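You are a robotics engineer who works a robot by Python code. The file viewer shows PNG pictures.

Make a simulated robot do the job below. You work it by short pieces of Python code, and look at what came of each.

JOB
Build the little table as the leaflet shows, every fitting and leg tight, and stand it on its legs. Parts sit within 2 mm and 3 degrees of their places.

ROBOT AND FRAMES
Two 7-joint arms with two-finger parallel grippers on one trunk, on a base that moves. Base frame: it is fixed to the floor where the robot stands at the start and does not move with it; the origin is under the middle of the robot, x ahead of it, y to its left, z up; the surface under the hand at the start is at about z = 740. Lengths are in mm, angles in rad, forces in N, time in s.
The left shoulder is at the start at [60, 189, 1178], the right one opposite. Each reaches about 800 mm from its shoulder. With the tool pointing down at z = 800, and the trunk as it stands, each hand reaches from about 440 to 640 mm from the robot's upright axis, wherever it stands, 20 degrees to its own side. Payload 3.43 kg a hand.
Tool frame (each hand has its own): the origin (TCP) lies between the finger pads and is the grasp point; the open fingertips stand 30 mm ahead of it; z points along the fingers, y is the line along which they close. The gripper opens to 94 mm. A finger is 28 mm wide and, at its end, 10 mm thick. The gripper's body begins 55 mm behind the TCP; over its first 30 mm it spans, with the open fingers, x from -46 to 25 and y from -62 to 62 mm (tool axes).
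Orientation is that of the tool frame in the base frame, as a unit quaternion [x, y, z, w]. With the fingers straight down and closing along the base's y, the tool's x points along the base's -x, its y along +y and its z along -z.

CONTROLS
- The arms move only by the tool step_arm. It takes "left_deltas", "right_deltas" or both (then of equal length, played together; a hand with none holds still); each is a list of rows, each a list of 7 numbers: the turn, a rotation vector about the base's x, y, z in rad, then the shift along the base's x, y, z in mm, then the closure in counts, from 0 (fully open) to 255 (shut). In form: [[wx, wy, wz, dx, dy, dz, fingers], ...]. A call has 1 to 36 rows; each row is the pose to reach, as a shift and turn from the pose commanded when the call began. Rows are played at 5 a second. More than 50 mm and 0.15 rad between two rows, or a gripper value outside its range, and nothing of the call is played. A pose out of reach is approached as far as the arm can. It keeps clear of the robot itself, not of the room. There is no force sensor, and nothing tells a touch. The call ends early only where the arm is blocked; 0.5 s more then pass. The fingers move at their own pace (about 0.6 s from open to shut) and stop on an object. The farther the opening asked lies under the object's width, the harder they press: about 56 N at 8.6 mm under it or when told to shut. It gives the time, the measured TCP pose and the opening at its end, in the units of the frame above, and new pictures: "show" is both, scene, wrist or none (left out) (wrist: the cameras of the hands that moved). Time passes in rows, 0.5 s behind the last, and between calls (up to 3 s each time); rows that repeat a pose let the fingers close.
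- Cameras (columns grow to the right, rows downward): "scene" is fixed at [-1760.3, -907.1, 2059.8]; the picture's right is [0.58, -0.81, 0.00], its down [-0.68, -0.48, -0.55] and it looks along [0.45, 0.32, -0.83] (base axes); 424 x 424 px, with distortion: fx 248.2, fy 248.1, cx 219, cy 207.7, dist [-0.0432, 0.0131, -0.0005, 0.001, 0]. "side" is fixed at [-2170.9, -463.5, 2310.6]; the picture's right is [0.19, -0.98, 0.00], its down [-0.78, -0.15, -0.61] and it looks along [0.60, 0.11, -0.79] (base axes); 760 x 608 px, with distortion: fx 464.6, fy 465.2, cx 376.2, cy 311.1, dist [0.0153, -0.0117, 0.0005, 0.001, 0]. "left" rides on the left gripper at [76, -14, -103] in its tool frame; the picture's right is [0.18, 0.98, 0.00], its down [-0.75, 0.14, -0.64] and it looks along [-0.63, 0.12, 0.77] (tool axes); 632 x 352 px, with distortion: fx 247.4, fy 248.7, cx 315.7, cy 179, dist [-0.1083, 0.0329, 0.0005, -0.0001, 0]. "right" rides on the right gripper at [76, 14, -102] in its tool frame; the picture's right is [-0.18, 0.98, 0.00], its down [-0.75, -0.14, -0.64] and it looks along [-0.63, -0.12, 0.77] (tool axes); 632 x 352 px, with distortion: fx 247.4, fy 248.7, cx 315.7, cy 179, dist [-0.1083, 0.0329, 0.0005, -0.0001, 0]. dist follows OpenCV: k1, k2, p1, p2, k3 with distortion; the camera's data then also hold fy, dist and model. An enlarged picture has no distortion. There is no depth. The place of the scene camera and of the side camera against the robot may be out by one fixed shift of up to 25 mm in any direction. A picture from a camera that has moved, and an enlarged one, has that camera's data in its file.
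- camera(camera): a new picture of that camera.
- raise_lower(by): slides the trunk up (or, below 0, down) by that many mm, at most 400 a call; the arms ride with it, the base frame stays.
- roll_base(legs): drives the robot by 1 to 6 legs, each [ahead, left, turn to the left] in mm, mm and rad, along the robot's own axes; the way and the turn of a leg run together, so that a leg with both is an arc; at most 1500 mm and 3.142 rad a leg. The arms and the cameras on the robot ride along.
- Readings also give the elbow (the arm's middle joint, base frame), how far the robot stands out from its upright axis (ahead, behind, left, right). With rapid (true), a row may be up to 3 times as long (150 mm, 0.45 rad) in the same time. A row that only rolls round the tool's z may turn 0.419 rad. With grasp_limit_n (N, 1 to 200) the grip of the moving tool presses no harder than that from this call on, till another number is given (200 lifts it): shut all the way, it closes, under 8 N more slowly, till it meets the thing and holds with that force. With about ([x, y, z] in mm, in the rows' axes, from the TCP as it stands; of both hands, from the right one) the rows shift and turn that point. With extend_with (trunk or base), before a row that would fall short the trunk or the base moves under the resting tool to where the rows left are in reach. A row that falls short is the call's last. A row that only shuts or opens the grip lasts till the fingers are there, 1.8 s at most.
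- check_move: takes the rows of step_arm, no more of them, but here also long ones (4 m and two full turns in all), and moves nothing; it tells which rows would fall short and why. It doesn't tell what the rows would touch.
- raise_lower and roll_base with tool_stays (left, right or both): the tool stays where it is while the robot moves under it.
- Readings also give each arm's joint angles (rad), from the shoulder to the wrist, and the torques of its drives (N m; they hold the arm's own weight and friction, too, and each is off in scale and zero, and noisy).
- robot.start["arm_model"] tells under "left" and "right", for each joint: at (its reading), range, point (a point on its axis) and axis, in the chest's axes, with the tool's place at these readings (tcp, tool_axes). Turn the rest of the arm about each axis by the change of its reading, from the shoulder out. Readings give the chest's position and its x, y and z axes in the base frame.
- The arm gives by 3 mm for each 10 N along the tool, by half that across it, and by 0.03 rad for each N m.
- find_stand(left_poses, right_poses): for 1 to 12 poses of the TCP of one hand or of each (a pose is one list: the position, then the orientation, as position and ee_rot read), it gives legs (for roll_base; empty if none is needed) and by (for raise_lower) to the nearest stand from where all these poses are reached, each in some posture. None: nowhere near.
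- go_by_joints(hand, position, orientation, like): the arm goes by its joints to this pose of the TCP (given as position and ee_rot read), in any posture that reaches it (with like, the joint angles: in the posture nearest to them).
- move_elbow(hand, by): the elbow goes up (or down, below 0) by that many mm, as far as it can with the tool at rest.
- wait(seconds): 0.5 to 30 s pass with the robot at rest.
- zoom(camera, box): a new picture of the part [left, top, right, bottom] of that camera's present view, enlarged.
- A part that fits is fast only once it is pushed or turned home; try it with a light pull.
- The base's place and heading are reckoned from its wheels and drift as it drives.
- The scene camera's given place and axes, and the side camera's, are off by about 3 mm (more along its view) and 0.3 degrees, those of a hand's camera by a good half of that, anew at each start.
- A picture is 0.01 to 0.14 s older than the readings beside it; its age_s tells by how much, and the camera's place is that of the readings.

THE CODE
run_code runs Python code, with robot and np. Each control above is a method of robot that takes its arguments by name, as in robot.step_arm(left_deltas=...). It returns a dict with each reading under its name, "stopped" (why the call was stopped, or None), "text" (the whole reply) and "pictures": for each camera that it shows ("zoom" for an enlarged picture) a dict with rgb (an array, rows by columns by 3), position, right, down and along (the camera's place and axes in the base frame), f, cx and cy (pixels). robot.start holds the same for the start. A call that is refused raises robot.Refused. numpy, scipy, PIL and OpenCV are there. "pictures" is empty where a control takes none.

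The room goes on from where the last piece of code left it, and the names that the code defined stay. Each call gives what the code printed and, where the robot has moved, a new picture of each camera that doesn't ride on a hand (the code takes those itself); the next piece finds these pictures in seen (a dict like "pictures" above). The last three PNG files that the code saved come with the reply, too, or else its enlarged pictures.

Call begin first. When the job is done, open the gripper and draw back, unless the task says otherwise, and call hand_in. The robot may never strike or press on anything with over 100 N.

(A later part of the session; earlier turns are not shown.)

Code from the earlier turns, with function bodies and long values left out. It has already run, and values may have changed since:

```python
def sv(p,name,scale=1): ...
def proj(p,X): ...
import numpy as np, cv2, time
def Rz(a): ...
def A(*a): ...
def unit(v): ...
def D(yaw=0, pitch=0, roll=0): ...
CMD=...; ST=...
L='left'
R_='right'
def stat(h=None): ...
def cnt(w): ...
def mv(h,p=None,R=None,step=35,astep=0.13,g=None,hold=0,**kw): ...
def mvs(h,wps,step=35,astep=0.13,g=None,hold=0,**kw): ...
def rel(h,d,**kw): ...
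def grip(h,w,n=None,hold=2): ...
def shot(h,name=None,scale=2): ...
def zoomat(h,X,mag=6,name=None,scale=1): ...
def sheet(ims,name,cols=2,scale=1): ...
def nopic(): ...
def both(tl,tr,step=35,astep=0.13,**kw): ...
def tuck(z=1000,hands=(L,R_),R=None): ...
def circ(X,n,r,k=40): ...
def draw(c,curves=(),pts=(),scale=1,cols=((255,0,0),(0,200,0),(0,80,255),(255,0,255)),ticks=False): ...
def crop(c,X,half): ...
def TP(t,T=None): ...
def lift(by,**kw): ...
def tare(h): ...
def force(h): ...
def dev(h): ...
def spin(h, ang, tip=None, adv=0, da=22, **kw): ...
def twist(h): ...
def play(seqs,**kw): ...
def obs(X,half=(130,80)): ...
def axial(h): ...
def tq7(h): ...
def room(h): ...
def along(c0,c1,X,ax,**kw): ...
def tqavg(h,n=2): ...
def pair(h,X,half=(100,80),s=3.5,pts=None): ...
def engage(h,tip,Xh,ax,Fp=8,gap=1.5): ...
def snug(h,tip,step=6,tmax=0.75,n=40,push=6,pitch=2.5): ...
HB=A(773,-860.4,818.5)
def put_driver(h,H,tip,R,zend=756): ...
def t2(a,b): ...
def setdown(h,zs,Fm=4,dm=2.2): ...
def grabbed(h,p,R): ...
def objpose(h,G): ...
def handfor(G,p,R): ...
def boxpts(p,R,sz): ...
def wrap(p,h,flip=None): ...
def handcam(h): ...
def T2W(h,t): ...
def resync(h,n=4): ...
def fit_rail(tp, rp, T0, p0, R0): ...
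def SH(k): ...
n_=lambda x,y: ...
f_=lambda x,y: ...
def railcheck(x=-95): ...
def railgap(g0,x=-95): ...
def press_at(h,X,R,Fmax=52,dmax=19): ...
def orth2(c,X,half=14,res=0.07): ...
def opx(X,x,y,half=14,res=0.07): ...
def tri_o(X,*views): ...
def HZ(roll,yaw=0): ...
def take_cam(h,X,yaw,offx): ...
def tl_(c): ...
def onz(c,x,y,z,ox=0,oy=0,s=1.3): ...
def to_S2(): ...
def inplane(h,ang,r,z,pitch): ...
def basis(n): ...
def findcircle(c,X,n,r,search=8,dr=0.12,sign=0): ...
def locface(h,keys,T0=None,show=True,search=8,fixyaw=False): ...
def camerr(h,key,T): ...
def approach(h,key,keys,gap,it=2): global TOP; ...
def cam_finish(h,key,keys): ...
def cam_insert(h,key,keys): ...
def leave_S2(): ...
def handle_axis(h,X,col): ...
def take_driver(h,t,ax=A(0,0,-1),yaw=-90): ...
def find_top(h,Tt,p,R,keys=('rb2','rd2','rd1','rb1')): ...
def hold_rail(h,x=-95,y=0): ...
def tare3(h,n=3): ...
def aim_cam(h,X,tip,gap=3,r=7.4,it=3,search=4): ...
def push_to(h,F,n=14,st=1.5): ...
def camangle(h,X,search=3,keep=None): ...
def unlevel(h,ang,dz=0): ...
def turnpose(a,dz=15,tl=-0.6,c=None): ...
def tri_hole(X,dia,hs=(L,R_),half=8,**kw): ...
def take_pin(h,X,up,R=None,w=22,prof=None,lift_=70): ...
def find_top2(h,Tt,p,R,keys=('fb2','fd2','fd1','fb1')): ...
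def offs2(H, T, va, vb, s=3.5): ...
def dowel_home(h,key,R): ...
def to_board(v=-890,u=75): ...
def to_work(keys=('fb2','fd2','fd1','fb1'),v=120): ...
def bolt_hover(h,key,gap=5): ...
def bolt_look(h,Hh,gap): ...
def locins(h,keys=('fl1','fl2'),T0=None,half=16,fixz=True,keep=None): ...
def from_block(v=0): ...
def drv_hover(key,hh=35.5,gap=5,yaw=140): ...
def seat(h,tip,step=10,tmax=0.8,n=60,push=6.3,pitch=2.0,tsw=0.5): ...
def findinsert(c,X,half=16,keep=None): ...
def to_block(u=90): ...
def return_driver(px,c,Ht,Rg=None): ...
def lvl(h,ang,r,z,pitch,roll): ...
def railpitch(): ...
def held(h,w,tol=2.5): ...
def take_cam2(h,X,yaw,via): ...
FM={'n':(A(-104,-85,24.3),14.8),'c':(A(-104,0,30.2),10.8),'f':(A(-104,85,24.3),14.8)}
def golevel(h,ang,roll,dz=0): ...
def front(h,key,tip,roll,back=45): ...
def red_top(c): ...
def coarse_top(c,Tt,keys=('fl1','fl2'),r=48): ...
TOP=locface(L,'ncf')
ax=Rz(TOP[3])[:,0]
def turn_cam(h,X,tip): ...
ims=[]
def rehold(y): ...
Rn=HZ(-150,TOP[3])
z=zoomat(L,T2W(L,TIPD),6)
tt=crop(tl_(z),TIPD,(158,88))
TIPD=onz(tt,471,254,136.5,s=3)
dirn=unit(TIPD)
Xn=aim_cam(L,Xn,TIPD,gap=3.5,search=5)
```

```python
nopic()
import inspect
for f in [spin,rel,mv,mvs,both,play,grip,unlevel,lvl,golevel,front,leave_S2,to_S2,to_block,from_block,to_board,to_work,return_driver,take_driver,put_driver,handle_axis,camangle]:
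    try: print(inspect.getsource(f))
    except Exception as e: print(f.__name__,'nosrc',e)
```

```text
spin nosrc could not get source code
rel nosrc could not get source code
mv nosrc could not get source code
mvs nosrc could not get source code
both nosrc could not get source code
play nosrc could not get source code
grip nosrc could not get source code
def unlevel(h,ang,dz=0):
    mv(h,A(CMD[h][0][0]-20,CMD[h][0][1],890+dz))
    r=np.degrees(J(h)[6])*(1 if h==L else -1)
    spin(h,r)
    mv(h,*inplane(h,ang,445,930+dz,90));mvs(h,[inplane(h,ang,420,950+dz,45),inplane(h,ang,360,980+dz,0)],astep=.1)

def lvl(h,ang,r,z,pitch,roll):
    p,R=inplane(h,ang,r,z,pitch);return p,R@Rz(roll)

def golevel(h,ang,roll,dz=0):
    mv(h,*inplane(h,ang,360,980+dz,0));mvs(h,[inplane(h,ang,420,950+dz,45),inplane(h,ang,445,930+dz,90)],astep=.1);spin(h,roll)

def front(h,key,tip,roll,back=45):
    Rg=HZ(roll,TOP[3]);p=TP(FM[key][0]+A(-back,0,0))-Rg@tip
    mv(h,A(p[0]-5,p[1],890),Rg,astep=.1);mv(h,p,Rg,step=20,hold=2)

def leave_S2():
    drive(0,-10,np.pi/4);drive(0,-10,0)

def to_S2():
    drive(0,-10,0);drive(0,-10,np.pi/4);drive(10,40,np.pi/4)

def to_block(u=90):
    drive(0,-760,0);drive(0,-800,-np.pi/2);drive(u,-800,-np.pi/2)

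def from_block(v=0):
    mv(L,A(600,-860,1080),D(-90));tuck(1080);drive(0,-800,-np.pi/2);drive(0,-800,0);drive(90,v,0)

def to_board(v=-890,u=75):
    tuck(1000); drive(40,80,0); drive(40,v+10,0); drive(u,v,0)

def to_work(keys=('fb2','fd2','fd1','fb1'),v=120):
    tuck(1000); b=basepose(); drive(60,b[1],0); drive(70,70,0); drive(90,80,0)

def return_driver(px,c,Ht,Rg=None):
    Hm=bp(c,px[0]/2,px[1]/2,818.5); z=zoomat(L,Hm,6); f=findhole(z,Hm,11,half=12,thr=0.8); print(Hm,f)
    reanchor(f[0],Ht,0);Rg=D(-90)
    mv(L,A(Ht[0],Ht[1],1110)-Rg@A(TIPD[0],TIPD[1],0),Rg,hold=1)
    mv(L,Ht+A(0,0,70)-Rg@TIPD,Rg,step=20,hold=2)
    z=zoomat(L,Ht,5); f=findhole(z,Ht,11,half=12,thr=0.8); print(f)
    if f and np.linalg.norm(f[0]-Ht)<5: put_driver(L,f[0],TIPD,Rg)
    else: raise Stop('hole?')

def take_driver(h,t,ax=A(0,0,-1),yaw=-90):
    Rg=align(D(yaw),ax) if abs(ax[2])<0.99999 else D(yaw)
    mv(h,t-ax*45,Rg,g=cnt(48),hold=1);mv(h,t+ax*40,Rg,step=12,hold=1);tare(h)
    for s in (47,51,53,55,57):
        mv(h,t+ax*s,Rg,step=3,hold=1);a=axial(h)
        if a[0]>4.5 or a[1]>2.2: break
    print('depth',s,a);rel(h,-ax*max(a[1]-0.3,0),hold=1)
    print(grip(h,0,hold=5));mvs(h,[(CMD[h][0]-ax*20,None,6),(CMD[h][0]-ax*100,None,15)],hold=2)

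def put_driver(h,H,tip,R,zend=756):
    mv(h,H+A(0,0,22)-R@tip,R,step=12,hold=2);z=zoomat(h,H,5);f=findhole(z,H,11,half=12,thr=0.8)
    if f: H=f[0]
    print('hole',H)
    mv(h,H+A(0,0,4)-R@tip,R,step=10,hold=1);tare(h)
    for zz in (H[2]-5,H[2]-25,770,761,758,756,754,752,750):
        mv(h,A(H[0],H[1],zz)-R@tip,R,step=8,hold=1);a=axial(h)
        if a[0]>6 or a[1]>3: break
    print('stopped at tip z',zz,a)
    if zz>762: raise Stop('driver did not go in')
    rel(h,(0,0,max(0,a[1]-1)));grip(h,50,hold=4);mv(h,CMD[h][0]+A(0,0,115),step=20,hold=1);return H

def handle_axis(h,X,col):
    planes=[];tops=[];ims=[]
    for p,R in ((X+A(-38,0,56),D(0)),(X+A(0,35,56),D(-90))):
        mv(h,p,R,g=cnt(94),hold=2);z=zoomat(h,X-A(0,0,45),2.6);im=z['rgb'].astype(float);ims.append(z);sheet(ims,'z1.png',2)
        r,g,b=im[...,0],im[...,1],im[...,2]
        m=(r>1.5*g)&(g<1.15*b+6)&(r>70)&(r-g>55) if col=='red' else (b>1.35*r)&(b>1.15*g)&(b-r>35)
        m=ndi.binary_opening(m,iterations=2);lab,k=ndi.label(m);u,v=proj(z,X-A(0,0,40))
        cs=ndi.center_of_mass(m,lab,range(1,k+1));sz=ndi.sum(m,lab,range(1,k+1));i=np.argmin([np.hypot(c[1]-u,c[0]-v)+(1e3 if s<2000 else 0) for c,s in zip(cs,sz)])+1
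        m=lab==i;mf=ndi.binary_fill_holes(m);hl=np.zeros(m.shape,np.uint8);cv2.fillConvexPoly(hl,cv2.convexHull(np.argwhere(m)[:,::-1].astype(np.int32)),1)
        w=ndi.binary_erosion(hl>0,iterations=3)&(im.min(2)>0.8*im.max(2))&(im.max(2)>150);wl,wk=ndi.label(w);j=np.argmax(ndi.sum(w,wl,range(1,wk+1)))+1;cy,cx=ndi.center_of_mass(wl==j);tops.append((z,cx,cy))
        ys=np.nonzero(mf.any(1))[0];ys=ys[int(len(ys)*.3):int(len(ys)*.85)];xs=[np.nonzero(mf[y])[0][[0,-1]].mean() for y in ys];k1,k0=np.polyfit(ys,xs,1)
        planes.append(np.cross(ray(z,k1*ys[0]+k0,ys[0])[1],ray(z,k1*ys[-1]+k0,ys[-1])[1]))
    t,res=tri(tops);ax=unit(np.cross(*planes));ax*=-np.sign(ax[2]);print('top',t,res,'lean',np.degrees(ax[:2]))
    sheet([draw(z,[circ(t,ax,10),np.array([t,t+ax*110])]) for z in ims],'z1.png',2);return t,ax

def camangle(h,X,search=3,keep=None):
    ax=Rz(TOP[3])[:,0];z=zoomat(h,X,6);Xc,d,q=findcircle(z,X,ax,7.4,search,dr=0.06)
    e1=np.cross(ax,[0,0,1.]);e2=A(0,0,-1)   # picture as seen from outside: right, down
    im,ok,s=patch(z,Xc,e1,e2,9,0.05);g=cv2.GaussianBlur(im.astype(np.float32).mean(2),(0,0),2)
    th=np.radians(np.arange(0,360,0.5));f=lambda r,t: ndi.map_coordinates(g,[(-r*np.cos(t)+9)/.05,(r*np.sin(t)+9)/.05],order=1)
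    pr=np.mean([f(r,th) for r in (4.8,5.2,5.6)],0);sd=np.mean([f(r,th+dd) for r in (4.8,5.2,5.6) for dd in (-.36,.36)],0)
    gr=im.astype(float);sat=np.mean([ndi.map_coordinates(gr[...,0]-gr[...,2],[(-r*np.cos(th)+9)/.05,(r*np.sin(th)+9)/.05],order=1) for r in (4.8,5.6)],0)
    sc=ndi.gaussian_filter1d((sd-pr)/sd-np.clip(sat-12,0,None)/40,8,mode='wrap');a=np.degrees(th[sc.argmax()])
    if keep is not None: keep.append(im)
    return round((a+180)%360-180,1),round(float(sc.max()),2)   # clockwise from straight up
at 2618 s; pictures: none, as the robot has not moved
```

```python
nopic()
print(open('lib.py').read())
```

```text
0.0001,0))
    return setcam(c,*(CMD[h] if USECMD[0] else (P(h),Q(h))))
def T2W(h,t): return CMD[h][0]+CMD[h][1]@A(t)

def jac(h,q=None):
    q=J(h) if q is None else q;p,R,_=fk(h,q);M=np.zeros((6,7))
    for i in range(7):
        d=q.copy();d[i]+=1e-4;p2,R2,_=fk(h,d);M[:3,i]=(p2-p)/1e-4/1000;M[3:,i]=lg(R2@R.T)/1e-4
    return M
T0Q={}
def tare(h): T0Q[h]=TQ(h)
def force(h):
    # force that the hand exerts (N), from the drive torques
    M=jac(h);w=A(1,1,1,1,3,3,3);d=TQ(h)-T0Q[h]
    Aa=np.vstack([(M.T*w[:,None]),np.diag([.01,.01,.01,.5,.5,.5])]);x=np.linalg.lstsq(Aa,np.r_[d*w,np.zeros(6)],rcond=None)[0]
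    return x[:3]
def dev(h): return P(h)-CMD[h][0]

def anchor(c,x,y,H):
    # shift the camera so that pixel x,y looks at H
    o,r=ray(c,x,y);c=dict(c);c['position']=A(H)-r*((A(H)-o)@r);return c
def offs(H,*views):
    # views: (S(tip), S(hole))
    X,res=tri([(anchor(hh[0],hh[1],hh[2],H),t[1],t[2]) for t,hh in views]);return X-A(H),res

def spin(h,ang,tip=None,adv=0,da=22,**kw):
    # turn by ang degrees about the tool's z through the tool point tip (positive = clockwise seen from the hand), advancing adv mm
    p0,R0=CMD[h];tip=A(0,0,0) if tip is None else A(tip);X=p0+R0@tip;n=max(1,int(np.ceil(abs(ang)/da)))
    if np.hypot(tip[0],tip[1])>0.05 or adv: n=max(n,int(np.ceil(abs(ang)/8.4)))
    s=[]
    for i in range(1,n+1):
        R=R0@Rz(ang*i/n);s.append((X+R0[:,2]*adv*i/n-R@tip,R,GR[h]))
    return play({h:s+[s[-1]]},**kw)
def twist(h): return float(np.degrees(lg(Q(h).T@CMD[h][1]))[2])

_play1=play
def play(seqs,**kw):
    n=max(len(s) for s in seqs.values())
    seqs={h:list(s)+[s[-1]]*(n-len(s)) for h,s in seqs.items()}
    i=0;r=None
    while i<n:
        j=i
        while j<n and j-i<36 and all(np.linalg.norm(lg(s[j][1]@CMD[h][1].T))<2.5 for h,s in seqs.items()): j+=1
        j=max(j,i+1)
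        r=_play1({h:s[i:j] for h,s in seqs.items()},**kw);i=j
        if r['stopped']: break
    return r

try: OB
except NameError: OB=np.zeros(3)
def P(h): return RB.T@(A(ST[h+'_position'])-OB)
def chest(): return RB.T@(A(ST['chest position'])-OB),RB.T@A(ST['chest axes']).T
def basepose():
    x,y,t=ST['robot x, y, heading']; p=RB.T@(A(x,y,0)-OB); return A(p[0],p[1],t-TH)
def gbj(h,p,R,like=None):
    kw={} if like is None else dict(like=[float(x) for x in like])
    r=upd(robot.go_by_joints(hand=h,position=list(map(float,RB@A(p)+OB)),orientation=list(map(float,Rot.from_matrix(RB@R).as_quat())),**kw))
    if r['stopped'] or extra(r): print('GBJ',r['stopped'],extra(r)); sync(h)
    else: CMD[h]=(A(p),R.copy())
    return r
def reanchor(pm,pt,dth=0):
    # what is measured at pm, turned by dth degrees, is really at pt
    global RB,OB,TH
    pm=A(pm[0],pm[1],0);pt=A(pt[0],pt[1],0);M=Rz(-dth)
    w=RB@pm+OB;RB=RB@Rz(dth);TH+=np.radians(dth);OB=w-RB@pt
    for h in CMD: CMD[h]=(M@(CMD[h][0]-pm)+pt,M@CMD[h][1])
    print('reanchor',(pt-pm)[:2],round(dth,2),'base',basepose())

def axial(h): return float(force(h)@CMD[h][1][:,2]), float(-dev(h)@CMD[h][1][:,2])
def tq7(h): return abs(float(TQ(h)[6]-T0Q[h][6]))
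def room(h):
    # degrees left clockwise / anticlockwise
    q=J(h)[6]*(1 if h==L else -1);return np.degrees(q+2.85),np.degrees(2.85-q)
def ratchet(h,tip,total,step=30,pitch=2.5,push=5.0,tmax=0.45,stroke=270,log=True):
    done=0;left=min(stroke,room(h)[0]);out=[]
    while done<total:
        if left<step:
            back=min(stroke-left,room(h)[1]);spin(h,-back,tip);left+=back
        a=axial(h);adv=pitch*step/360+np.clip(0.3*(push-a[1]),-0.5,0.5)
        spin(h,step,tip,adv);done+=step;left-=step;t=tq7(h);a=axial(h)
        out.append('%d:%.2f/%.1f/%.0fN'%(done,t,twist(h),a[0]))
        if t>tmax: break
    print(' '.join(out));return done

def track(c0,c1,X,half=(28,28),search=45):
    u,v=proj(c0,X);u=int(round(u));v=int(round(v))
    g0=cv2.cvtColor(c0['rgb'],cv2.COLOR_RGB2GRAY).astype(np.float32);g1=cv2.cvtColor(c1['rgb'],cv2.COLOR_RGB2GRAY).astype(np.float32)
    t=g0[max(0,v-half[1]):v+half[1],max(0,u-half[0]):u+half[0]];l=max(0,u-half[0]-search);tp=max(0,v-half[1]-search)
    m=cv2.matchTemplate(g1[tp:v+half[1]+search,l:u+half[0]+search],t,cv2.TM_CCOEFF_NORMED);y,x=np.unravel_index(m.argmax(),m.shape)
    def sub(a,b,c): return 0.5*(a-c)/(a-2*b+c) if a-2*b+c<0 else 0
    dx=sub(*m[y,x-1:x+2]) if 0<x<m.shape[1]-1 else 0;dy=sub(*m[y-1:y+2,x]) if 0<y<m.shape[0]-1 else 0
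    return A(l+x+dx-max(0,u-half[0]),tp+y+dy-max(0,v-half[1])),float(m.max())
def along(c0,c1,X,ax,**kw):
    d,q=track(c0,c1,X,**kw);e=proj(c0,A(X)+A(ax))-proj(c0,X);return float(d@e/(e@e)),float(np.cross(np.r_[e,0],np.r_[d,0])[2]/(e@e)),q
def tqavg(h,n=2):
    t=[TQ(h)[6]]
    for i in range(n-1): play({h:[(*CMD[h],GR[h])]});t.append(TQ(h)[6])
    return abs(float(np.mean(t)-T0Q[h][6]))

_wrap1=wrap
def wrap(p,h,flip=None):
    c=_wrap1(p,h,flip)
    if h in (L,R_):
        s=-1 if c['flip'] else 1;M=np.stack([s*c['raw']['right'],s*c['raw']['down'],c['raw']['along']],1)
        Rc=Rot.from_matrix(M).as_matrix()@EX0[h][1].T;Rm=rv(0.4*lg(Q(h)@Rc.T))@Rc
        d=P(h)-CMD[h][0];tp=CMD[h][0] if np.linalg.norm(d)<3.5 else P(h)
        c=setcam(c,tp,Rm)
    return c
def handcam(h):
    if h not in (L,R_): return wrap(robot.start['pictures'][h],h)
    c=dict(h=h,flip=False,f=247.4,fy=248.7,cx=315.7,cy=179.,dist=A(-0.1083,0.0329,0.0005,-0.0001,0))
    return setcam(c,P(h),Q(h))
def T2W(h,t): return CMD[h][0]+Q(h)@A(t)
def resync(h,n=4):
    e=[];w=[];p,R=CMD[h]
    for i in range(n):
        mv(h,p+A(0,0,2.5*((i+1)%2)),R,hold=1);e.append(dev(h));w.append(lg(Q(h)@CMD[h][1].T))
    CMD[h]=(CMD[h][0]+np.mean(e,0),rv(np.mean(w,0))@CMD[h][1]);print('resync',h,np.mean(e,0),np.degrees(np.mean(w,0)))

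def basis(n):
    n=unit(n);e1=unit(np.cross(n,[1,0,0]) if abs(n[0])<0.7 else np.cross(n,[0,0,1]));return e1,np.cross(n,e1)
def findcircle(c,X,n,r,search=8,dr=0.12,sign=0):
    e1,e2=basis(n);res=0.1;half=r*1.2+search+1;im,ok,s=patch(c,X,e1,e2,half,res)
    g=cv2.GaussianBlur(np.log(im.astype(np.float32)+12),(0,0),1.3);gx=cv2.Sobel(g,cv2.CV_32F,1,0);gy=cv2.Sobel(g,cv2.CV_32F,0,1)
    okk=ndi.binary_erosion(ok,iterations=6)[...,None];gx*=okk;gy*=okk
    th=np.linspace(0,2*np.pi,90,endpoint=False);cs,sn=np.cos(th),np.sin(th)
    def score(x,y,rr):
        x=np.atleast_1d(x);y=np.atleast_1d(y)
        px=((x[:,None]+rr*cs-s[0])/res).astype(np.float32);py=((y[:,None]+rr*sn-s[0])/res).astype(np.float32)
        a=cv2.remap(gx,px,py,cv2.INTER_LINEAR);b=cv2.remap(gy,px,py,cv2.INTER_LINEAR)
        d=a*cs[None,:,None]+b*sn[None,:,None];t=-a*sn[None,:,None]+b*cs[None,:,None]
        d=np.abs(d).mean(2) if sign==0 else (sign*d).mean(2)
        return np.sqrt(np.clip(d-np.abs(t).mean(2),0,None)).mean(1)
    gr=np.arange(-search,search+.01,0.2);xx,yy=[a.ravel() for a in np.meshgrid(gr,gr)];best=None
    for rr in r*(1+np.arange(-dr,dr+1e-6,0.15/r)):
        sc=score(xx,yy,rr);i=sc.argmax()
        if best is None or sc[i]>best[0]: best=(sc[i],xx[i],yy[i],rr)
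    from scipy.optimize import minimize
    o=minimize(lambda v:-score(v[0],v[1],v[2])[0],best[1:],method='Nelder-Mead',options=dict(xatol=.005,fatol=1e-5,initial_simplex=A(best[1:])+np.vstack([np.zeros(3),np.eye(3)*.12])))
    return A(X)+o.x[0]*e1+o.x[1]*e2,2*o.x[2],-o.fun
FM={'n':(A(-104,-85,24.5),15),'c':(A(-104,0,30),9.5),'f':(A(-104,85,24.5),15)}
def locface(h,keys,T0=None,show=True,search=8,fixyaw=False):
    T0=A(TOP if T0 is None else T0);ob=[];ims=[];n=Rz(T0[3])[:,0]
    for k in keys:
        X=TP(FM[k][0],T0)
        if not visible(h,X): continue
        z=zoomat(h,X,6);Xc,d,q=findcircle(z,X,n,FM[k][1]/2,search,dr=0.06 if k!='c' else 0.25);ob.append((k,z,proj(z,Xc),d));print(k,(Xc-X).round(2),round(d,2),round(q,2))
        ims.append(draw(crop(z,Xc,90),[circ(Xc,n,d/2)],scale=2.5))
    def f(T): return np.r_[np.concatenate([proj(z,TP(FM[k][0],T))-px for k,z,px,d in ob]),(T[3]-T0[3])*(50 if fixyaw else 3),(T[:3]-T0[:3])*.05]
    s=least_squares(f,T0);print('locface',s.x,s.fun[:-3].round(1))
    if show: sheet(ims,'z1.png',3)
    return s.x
at 2618 s; pictures: none, as the robot has not moved
```

```python
nopic()
s=open('lib.py').read();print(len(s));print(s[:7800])
```

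```text
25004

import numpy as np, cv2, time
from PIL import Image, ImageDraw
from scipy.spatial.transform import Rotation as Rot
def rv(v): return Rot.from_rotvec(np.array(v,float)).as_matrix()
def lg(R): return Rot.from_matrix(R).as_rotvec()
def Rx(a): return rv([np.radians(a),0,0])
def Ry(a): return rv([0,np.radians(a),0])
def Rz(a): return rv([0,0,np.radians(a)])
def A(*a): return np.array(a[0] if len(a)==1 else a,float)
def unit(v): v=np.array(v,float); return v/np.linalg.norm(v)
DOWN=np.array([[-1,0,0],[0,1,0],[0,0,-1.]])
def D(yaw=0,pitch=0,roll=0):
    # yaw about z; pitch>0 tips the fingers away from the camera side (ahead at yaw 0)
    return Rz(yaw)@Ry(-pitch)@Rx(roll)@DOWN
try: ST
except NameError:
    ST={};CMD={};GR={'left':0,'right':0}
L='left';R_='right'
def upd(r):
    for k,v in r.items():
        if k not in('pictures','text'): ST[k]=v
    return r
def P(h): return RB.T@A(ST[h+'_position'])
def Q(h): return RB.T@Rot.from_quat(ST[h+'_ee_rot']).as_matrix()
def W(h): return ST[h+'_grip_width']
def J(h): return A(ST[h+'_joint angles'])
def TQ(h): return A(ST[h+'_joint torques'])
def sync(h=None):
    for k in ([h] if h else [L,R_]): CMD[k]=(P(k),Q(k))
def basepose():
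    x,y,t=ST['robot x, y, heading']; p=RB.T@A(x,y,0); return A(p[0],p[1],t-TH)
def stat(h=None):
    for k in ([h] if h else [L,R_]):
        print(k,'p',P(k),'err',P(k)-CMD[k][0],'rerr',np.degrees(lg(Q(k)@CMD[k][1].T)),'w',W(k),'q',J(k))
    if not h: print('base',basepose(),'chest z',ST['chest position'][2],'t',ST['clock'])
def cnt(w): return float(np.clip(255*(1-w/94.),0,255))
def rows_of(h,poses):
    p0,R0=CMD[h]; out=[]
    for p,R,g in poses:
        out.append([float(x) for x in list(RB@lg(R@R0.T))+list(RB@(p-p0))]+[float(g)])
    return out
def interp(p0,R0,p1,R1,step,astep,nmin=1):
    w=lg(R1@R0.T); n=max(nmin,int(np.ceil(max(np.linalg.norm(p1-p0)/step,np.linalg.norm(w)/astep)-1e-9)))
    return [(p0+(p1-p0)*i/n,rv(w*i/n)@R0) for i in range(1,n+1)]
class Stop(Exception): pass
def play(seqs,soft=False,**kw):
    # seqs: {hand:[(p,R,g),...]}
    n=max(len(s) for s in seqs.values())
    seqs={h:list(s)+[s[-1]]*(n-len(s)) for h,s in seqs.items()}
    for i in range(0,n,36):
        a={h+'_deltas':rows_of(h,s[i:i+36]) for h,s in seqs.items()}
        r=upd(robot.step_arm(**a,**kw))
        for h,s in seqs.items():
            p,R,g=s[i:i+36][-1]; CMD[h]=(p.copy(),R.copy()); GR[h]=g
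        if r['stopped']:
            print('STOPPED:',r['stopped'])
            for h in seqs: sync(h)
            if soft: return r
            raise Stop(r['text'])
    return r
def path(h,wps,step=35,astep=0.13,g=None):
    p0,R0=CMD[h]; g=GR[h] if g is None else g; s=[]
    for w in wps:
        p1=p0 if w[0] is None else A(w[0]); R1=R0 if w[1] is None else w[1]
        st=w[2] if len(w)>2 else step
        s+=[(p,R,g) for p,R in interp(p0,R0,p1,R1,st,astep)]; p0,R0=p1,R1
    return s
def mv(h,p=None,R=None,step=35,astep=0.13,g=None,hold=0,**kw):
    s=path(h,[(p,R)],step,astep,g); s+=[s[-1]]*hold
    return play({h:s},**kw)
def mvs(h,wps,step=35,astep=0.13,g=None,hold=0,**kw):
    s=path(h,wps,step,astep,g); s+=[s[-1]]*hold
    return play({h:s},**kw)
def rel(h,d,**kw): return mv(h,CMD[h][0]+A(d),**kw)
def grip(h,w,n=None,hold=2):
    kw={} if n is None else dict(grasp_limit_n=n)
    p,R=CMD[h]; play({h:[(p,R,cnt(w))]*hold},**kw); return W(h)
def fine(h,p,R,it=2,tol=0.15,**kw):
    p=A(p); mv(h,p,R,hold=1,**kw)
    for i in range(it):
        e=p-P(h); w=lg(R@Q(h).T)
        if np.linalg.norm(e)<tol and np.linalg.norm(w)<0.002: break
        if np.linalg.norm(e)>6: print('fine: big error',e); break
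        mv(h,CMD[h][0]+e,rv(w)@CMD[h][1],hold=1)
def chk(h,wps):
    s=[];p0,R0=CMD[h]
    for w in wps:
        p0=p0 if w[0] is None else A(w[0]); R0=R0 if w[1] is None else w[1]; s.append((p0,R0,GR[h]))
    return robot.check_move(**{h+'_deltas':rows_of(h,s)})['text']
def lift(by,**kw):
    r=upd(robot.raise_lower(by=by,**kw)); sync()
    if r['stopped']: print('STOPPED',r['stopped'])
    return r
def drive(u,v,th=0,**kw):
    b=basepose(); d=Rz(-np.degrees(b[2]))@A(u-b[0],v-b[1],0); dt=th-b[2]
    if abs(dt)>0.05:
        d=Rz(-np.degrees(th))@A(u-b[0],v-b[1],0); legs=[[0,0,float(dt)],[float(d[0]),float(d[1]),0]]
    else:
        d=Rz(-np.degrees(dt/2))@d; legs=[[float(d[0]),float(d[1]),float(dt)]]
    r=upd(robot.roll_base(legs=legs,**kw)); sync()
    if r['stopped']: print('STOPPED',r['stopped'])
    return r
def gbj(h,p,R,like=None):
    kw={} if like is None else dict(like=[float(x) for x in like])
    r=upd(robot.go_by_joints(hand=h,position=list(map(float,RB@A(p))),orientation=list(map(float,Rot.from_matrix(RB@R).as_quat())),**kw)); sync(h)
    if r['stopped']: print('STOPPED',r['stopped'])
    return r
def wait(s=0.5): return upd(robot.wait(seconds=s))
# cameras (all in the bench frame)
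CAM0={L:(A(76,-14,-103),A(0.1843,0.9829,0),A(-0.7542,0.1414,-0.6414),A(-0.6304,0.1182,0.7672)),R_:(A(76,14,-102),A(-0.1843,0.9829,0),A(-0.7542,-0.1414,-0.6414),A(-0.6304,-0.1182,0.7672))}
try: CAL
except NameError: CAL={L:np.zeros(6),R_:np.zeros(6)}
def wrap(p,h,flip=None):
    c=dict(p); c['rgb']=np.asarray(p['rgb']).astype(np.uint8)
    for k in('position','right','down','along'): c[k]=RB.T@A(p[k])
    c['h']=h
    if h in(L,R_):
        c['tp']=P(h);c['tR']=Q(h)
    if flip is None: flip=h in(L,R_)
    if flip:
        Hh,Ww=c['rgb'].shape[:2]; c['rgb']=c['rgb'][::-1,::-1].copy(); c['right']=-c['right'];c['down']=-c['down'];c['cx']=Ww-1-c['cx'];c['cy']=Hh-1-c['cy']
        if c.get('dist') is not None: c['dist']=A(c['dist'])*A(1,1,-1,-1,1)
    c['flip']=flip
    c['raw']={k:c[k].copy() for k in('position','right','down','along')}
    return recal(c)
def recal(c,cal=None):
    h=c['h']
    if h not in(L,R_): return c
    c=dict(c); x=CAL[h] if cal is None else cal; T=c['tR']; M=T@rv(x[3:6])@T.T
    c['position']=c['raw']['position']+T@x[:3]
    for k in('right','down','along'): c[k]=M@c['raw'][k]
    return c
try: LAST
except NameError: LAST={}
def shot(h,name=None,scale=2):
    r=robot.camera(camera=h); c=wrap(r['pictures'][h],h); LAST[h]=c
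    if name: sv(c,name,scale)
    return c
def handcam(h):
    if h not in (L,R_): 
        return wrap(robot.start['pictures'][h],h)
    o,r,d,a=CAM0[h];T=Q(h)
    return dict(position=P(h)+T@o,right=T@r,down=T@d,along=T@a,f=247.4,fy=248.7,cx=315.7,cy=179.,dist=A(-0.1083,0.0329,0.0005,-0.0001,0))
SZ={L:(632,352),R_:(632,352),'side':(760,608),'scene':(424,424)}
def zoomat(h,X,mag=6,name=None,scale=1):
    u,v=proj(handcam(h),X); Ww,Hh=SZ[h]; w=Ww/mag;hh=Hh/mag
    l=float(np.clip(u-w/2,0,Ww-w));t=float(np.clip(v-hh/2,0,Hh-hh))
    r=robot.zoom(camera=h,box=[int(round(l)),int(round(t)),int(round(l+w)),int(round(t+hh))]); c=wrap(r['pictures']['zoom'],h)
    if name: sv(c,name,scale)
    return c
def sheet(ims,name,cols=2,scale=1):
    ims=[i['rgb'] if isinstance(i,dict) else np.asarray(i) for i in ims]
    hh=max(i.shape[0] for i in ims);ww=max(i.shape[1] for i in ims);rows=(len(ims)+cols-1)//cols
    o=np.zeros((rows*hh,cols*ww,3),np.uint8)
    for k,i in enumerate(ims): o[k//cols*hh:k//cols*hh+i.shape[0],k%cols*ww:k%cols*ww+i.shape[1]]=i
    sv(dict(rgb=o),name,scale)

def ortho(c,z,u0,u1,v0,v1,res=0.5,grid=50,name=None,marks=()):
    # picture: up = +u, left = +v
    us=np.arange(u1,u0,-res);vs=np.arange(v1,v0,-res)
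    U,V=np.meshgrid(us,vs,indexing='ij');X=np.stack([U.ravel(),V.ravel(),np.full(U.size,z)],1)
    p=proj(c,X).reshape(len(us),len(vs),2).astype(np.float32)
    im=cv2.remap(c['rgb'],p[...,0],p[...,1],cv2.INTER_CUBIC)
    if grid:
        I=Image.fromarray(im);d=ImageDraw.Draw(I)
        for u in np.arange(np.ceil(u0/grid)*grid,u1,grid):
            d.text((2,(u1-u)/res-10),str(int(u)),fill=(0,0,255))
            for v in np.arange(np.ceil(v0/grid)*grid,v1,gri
at 2618 s; pictures: none, as the robot has not moved
```

```python
nopic()
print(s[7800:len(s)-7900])
```

```text
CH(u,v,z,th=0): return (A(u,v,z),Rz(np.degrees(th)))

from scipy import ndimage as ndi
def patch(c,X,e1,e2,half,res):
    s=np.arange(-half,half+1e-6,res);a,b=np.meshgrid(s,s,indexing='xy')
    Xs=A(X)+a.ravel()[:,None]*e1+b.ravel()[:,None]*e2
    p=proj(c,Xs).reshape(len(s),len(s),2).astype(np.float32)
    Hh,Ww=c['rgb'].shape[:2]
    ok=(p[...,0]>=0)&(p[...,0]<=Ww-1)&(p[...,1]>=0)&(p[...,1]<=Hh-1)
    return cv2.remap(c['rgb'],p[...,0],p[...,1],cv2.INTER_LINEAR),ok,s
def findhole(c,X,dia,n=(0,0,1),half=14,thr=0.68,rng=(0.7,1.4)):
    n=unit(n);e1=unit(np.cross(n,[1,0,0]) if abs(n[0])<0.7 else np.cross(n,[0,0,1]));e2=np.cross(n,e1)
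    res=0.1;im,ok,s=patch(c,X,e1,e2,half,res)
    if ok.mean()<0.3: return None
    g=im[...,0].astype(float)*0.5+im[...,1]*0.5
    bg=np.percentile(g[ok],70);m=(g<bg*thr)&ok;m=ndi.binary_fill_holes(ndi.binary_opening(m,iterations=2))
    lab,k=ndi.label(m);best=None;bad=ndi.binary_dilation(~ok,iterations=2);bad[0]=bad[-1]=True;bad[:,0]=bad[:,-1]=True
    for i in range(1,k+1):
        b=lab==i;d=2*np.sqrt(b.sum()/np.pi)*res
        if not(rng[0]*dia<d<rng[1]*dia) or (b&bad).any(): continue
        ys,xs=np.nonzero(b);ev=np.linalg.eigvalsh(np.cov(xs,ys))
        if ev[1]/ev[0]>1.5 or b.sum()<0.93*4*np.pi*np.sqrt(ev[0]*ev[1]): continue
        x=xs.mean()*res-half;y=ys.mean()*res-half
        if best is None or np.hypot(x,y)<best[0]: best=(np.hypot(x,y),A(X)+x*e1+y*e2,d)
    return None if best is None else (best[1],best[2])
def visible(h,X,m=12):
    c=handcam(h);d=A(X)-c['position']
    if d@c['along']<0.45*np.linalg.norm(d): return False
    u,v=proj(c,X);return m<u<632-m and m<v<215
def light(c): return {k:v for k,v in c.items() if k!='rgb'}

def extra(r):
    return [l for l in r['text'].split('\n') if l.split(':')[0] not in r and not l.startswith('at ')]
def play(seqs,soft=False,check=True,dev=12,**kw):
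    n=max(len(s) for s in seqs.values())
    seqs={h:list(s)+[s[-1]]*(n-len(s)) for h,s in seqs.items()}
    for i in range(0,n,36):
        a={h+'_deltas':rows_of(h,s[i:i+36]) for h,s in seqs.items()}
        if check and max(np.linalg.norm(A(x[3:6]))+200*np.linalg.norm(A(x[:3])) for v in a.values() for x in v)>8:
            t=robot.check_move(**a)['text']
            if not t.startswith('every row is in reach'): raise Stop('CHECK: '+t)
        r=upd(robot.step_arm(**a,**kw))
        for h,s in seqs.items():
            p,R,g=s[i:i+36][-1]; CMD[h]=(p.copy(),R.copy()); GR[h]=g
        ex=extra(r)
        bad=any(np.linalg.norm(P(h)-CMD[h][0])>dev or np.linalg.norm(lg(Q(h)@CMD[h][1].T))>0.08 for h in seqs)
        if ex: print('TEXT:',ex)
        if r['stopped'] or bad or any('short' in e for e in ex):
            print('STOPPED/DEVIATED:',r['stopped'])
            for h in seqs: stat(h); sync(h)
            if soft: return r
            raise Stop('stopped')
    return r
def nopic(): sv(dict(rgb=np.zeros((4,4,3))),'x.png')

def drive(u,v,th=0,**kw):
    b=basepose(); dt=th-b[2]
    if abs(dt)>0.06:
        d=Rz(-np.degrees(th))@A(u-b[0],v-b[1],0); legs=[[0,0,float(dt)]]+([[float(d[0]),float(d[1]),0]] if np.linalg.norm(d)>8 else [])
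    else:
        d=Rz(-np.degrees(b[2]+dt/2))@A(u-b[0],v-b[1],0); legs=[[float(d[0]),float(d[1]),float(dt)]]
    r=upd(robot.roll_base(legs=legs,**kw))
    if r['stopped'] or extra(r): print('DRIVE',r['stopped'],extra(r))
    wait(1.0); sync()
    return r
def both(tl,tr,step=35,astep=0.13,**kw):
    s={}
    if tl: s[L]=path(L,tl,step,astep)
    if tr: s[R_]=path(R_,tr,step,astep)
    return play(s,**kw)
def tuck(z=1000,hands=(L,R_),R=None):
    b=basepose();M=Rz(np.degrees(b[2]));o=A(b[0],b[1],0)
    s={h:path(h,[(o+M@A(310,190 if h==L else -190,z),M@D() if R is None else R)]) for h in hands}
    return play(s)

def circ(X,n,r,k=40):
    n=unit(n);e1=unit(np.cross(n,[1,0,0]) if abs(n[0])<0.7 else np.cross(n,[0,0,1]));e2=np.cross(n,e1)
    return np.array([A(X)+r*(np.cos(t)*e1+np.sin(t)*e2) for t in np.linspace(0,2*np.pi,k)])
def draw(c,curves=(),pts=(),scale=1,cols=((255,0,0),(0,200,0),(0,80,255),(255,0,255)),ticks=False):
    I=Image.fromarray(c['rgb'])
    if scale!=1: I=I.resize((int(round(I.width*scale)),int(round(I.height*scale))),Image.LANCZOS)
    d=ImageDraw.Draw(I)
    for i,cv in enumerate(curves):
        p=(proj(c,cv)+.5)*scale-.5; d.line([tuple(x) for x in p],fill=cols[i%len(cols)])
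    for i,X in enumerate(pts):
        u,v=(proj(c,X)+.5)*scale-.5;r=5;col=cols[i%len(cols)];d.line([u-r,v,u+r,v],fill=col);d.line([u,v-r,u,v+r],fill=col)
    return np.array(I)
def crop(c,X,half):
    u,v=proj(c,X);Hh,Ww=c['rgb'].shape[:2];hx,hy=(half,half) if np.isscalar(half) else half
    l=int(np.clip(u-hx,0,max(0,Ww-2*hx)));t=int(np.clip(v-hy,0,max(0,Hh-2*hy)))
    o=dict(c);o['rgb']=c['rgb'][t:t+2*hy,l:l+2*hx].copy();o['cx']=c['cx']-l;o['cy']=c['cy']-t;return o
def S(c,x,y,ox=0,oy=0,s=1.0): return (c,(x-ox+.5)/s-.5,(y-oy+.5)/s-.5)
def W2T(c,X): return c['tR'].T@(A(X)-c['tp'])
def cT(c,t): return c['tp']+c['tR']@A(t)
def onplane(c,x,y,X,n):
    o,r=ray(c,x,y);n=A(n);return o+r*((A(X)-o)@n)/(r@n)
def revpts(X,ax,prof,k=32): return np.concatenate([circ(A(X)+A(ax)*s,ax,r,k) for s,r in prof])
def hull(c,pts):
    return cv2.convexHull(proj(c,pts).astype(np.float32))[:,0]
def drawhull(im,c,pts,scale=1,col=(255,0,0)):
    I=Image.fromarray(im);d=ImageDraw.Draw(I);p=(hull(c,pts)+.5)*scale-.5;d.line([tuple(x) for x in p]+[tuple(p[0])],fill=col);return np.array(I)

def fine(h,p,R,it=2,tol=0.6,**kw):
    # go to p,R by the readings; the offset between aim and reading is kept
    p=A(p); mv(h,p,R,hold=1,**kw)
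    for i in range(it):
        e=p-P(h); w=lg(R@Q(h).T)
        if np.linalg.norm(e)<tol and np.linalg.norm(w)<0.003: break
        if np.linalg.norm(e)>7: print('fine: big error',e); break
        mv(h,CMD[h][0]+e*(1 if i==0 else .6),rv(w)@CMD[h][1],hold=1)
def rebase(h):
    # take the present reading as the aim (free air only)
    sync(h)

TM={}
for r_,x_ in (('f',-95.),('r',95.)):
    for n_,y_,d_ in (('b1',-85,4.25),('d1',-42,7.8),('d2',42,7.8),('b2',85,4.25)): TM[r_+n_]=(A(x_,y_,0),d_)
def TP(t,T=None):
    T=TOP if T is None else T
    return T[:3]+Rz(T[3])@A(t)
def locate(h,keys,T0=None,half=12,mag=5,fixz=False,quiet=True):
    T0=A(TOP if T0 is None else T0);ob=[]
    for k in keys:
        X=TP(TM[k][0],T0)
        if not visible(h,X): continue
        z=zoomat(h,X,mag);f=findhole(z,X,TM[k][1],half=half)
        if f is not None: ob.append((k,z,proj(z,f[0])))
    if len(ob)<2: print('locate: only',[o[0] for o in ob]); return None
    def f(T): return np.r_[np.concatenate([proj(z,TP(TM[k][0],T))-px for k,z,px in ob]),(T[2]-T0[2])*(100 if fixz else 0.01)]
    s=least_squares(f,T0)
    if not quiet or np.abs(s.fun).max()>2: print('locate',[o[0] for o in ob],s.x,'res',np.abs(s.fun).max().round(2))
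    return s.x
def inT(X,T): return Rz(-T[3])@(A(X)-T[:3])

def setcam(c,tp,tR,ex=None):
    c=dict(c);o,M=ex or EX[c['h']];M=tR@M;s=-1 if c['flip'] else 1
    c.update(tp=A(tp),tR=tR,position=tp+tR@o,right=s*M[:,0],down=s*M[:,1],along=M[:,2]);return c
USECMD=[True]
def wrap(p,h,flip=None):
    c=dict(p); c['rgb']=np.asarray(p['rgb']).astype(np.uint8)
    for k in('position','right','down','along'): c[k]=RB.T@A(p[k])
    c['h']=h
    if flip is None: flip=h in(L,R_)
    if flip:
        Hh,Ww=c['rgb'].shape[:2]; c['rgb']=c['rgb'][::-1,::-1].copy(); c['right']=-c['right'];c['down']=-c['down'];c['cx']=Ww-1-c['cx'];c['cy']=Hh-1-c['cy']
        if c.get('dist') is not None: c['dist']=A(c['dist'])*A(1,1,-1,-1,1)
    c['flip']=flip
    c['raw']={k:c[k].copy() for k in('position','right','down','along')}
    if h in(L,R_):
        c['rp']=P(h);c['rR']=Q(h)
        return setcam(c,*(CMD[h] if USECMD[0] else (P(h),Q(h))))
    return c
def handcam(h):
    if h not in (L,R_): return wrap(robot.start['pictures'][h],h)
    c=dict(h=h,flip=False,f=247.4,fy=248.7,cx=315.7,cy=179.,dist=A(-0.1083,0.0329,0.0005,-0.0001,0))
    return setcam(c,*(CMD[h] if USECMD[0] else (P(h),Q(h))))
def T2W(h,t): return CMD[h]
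at 2618 s; pictures: none, as the robot has not moved
```

```python
nopic()
spin(L,-6,TIPD,dev=25); rel(L,-ax*45,step=6,hold=2,dev=25)
kp=[];print(camangle(L,Xn,search=5,keep=kp))
c=shot(L)
sheet([c['rgb'],cv2.resize(kp[0],(352,352))],'z1.png',2,1.5)
stat()
```

```text
(np.float64(-3.0), 0.46)
left p [285.8  275.22 794.6 ] err [ 3.02 -0.19 -0.44] rerr [-0.13  0.23  0.09] w 26.6 q [-0.43  1.07  1.47  0.83 -0.38 -1.78 -1.93]
right p [461.66 301.24 840.5 ] err [ 3.71  0.94 -0.4 ] rerr [ 0.17 -0.19  0.05] w 17.2 q [-0.12  0.89  0.31  1.44 -0.01  0.5  -0.65]
base [10.12 37.17  0.8 ] chest z 1141.5 t 2621.4
at 2621 s; pictures: scene, side, z1.png
```

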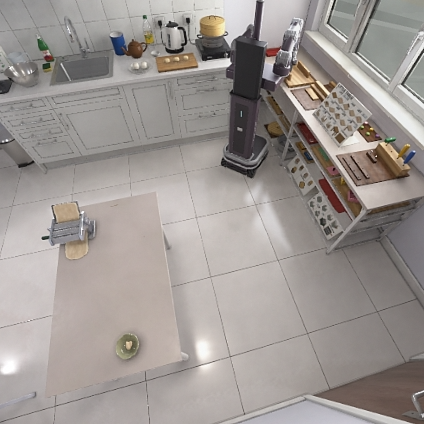

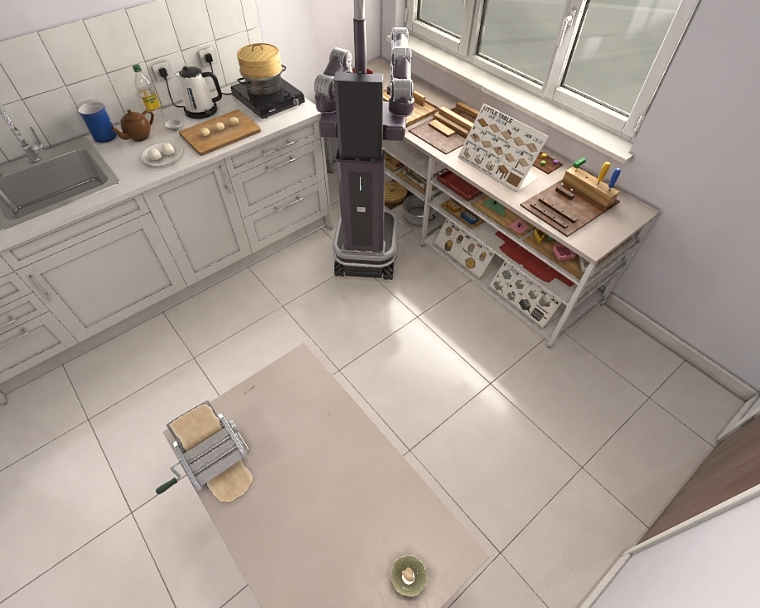

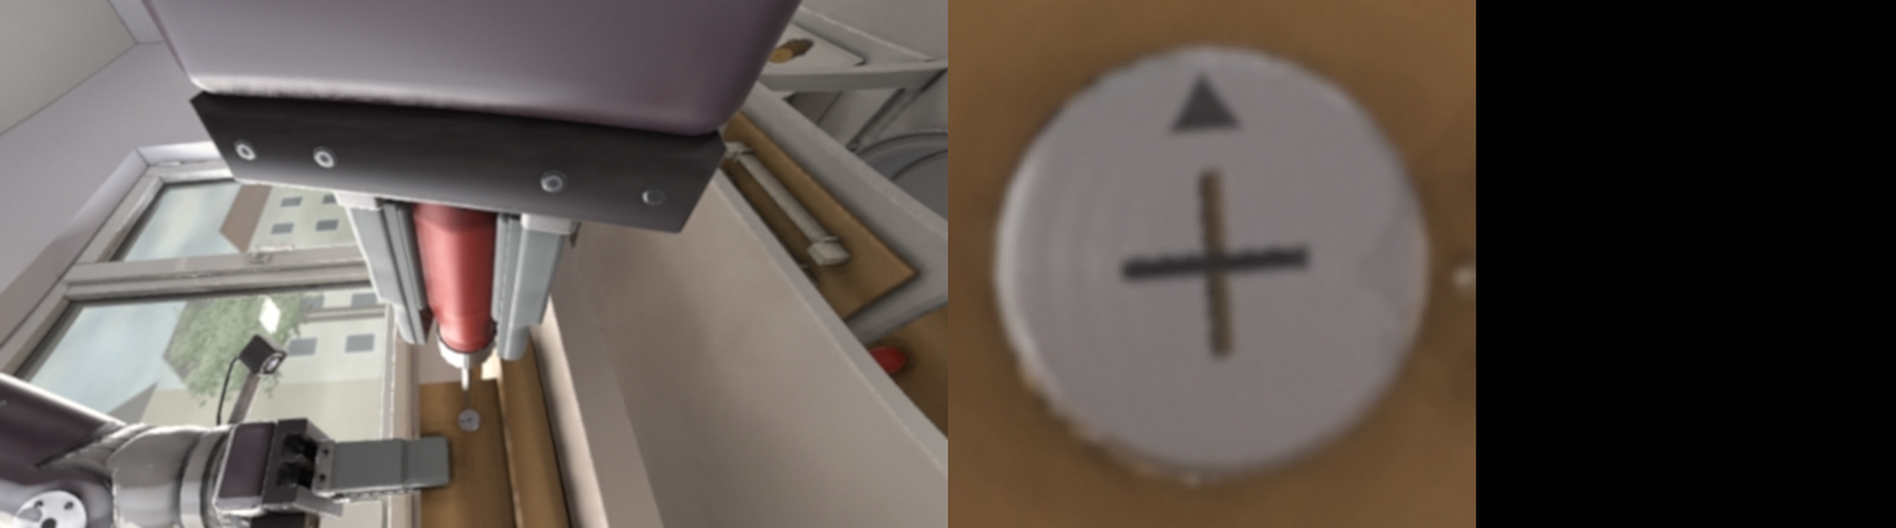

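```python
nopic()
resync(L)
grip(R_,44,hold=3); rel(R_,(0,0,70),hold=1); resync(R_); mv(R_,A(440,230,1000),D(45)); unlevel(L,22,20)
lift(1258-ST['chest position'][2]); tuck(1080); leave_S2(); to_block()
mv(L,A(600,-860,1110),D(-90)); mv(L,A(HB[0]-55,HB[1]+10,1110),D(-90),hold=2); c=shot(L,'z1.png')
stat();print(HB,proj(c,HB)*2)
```

```text
resync left [ 2.14 -2.07 -0.76] [-0.13  0.23  0.09]
resync right [ 0.89 -0.12 -0.95] [ 0.08 -0.1   0.05]
left p [ 717.17 -849.66 1109.3 ] err [-0.83  0.74 -0.7 ] rerr [ 0.21 -0.09  0.09] w 26.6 q [ 1.6   0.52  0.32  1.49 -0.    0.81 -1.59]
right p [ -101.34 -1110.67  1081.2 ] err [0.78 1.06 0.3 ] rerr [0. 0. 0.] w 44.3 q [ 0.01 -0.01  0.61  2.16  0.    0.38 -0.01]
base [  86.47 -800.17   -1.57] chest z 1255.0 t 2666.4
[ 773.  -860.4  818.5] [559.22 577.18]
at 2666 s; pictures: scene, side, z1.png
```

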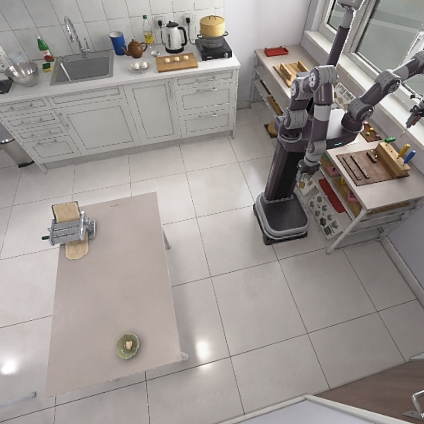

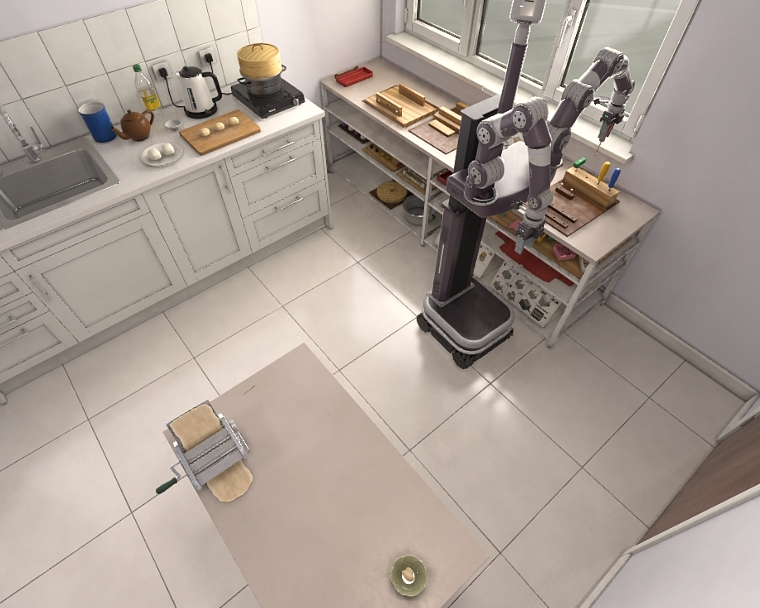

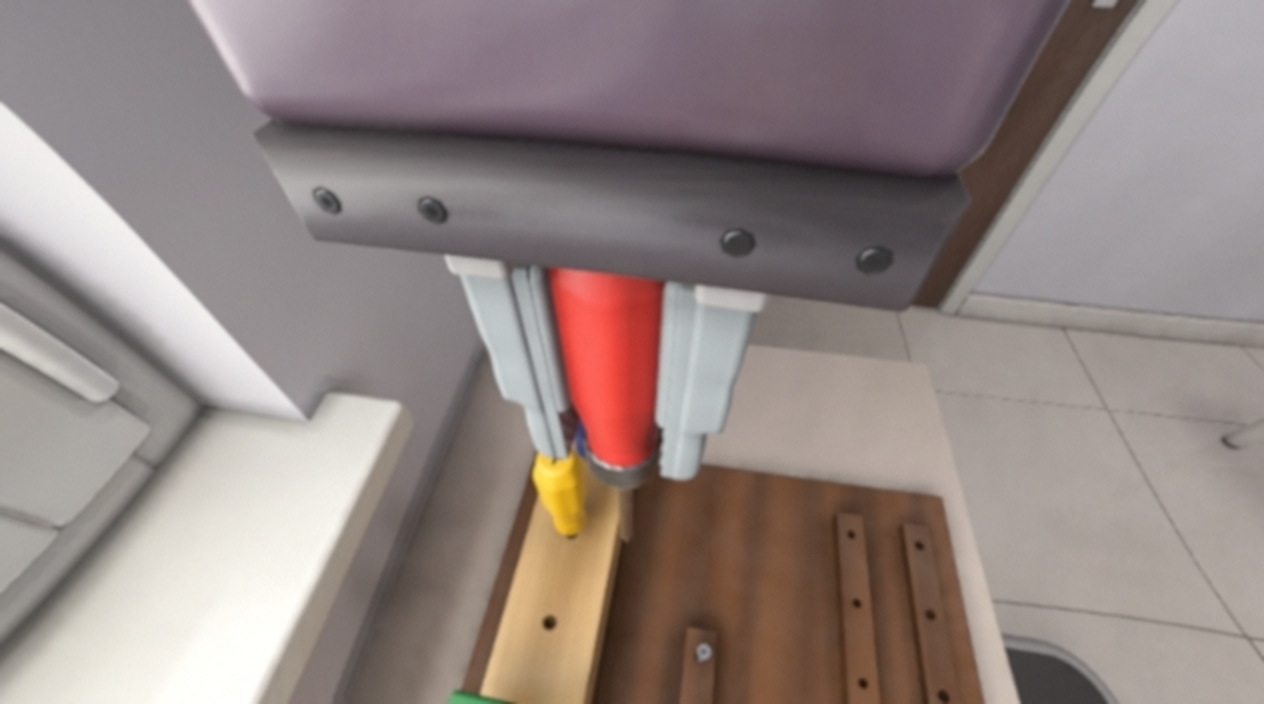

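```python
nopic()
return_driver((549,622),c,HB)
c=shot(L,'z1.png');stat()
```

```text
[ 772.1  -828.14  818.5 ] (array([ 773.03, -828.52,  818.5 ]), np.float64(10.930727280375615))
reanchor [ -0.03 -31.88] 0 base [  86.44 -832.05   -1.57]
(array([ 771.89, -861.1 ,  818.5 ]), np.float64(10.838315385578431))
hole [ 773.39 -859.22  818.5 ]
stopped at tip z 752 (8.96224376552005, 2.0000000000002283)
left p [ 770.57 -861.17 1006.7 ] err [-2.43 -0.47  2.2 ] rerr [ 0.04  0.11 -0.02] w 49.6 q [ 1.64  0.88  0.31  1.19  0.    0.76 -1.64]
right p [ -101.02 -1142.34  1081.1 ] err [1.14 1.27 0.2 ] rerr [0. 0. 0.] w 44.3 q [ 0.01 -0.01  0.61  2.16  0.    0.38 -0.  ]
base [  86.44 -832.05   -1.57] chest z 1255.0 t 2679.7
at 2680 s; pictures: scene, side, z1.png
```

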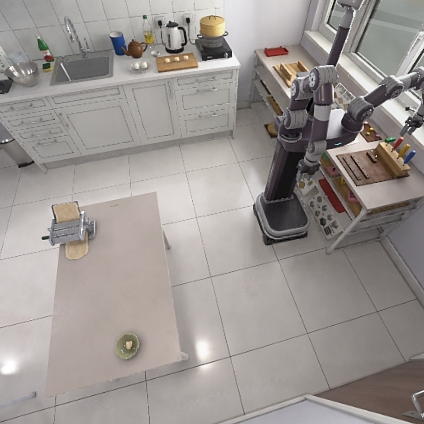

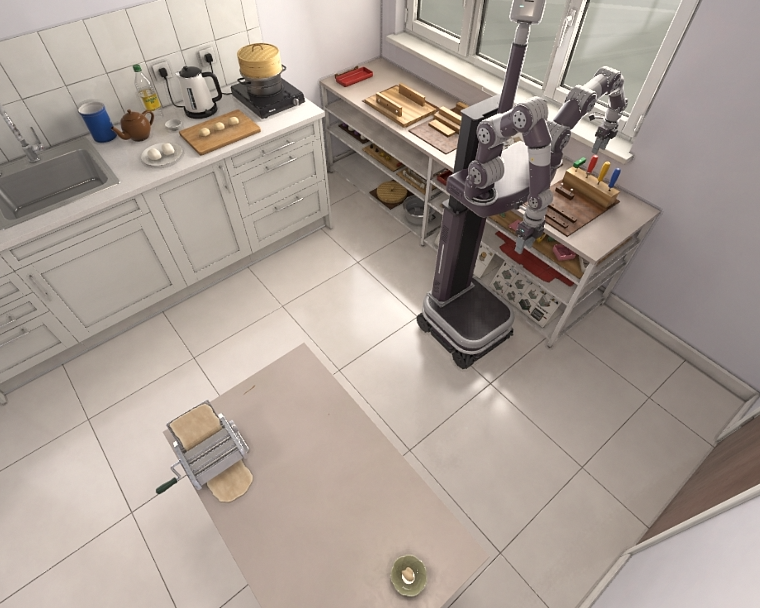

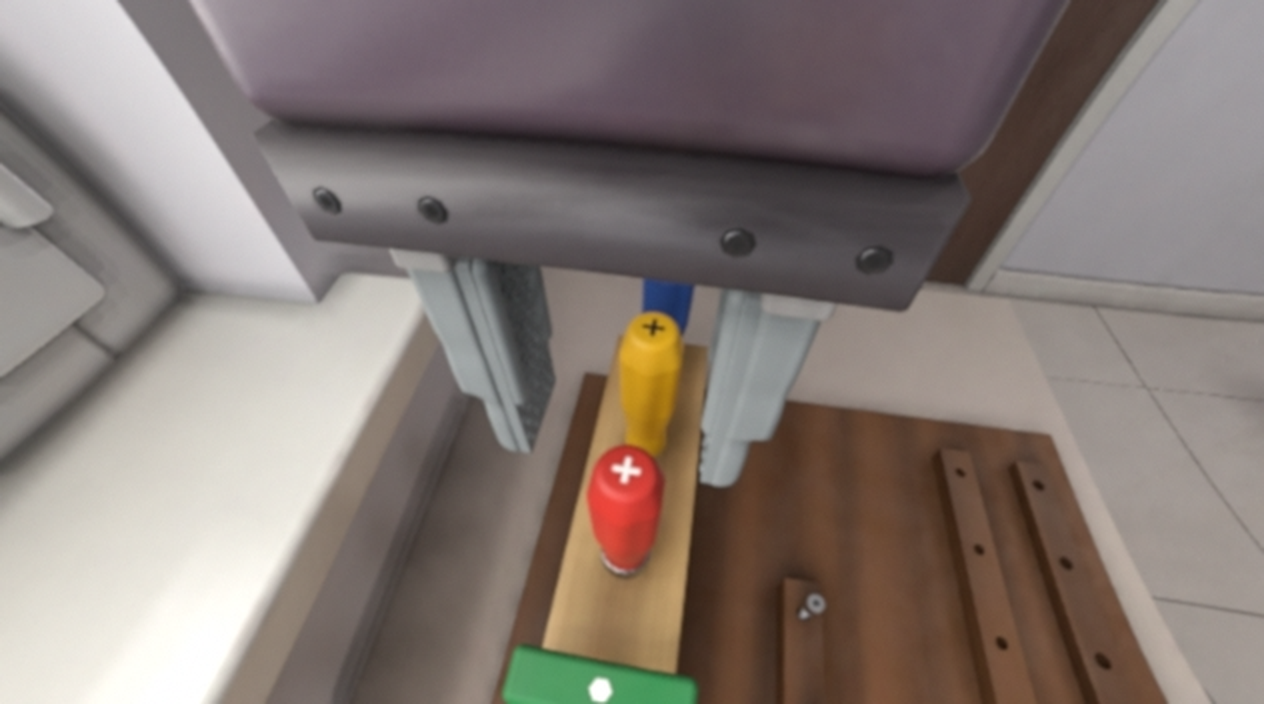

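```python
nopic()
mv(L,A(720,-860,1030),D(-90),g=cnt(94));mv(L,A(640,-870,1000),D(-90)); mv(L,A(640,-880,900),D(-90),hold=2);resync(L);mv(L,A(640,-880,900),D(-90),hold=2)
c=shot(L);za=zoomat(L,A(657,-863,780),4)
mv(L,A(600,-850,880),D(-60,20),hold=2); c2=shot(L); zb=zoomat(L,A(657,-863,780),4)
sheet([c,za,c2,zb],'z1.png',2,1.5)
```

```text
resync left [-0.64  1.18 -0.57] [ 0.04  0.11 -0.02]
at 2688 s; pictures: scene, side, z1.png
```

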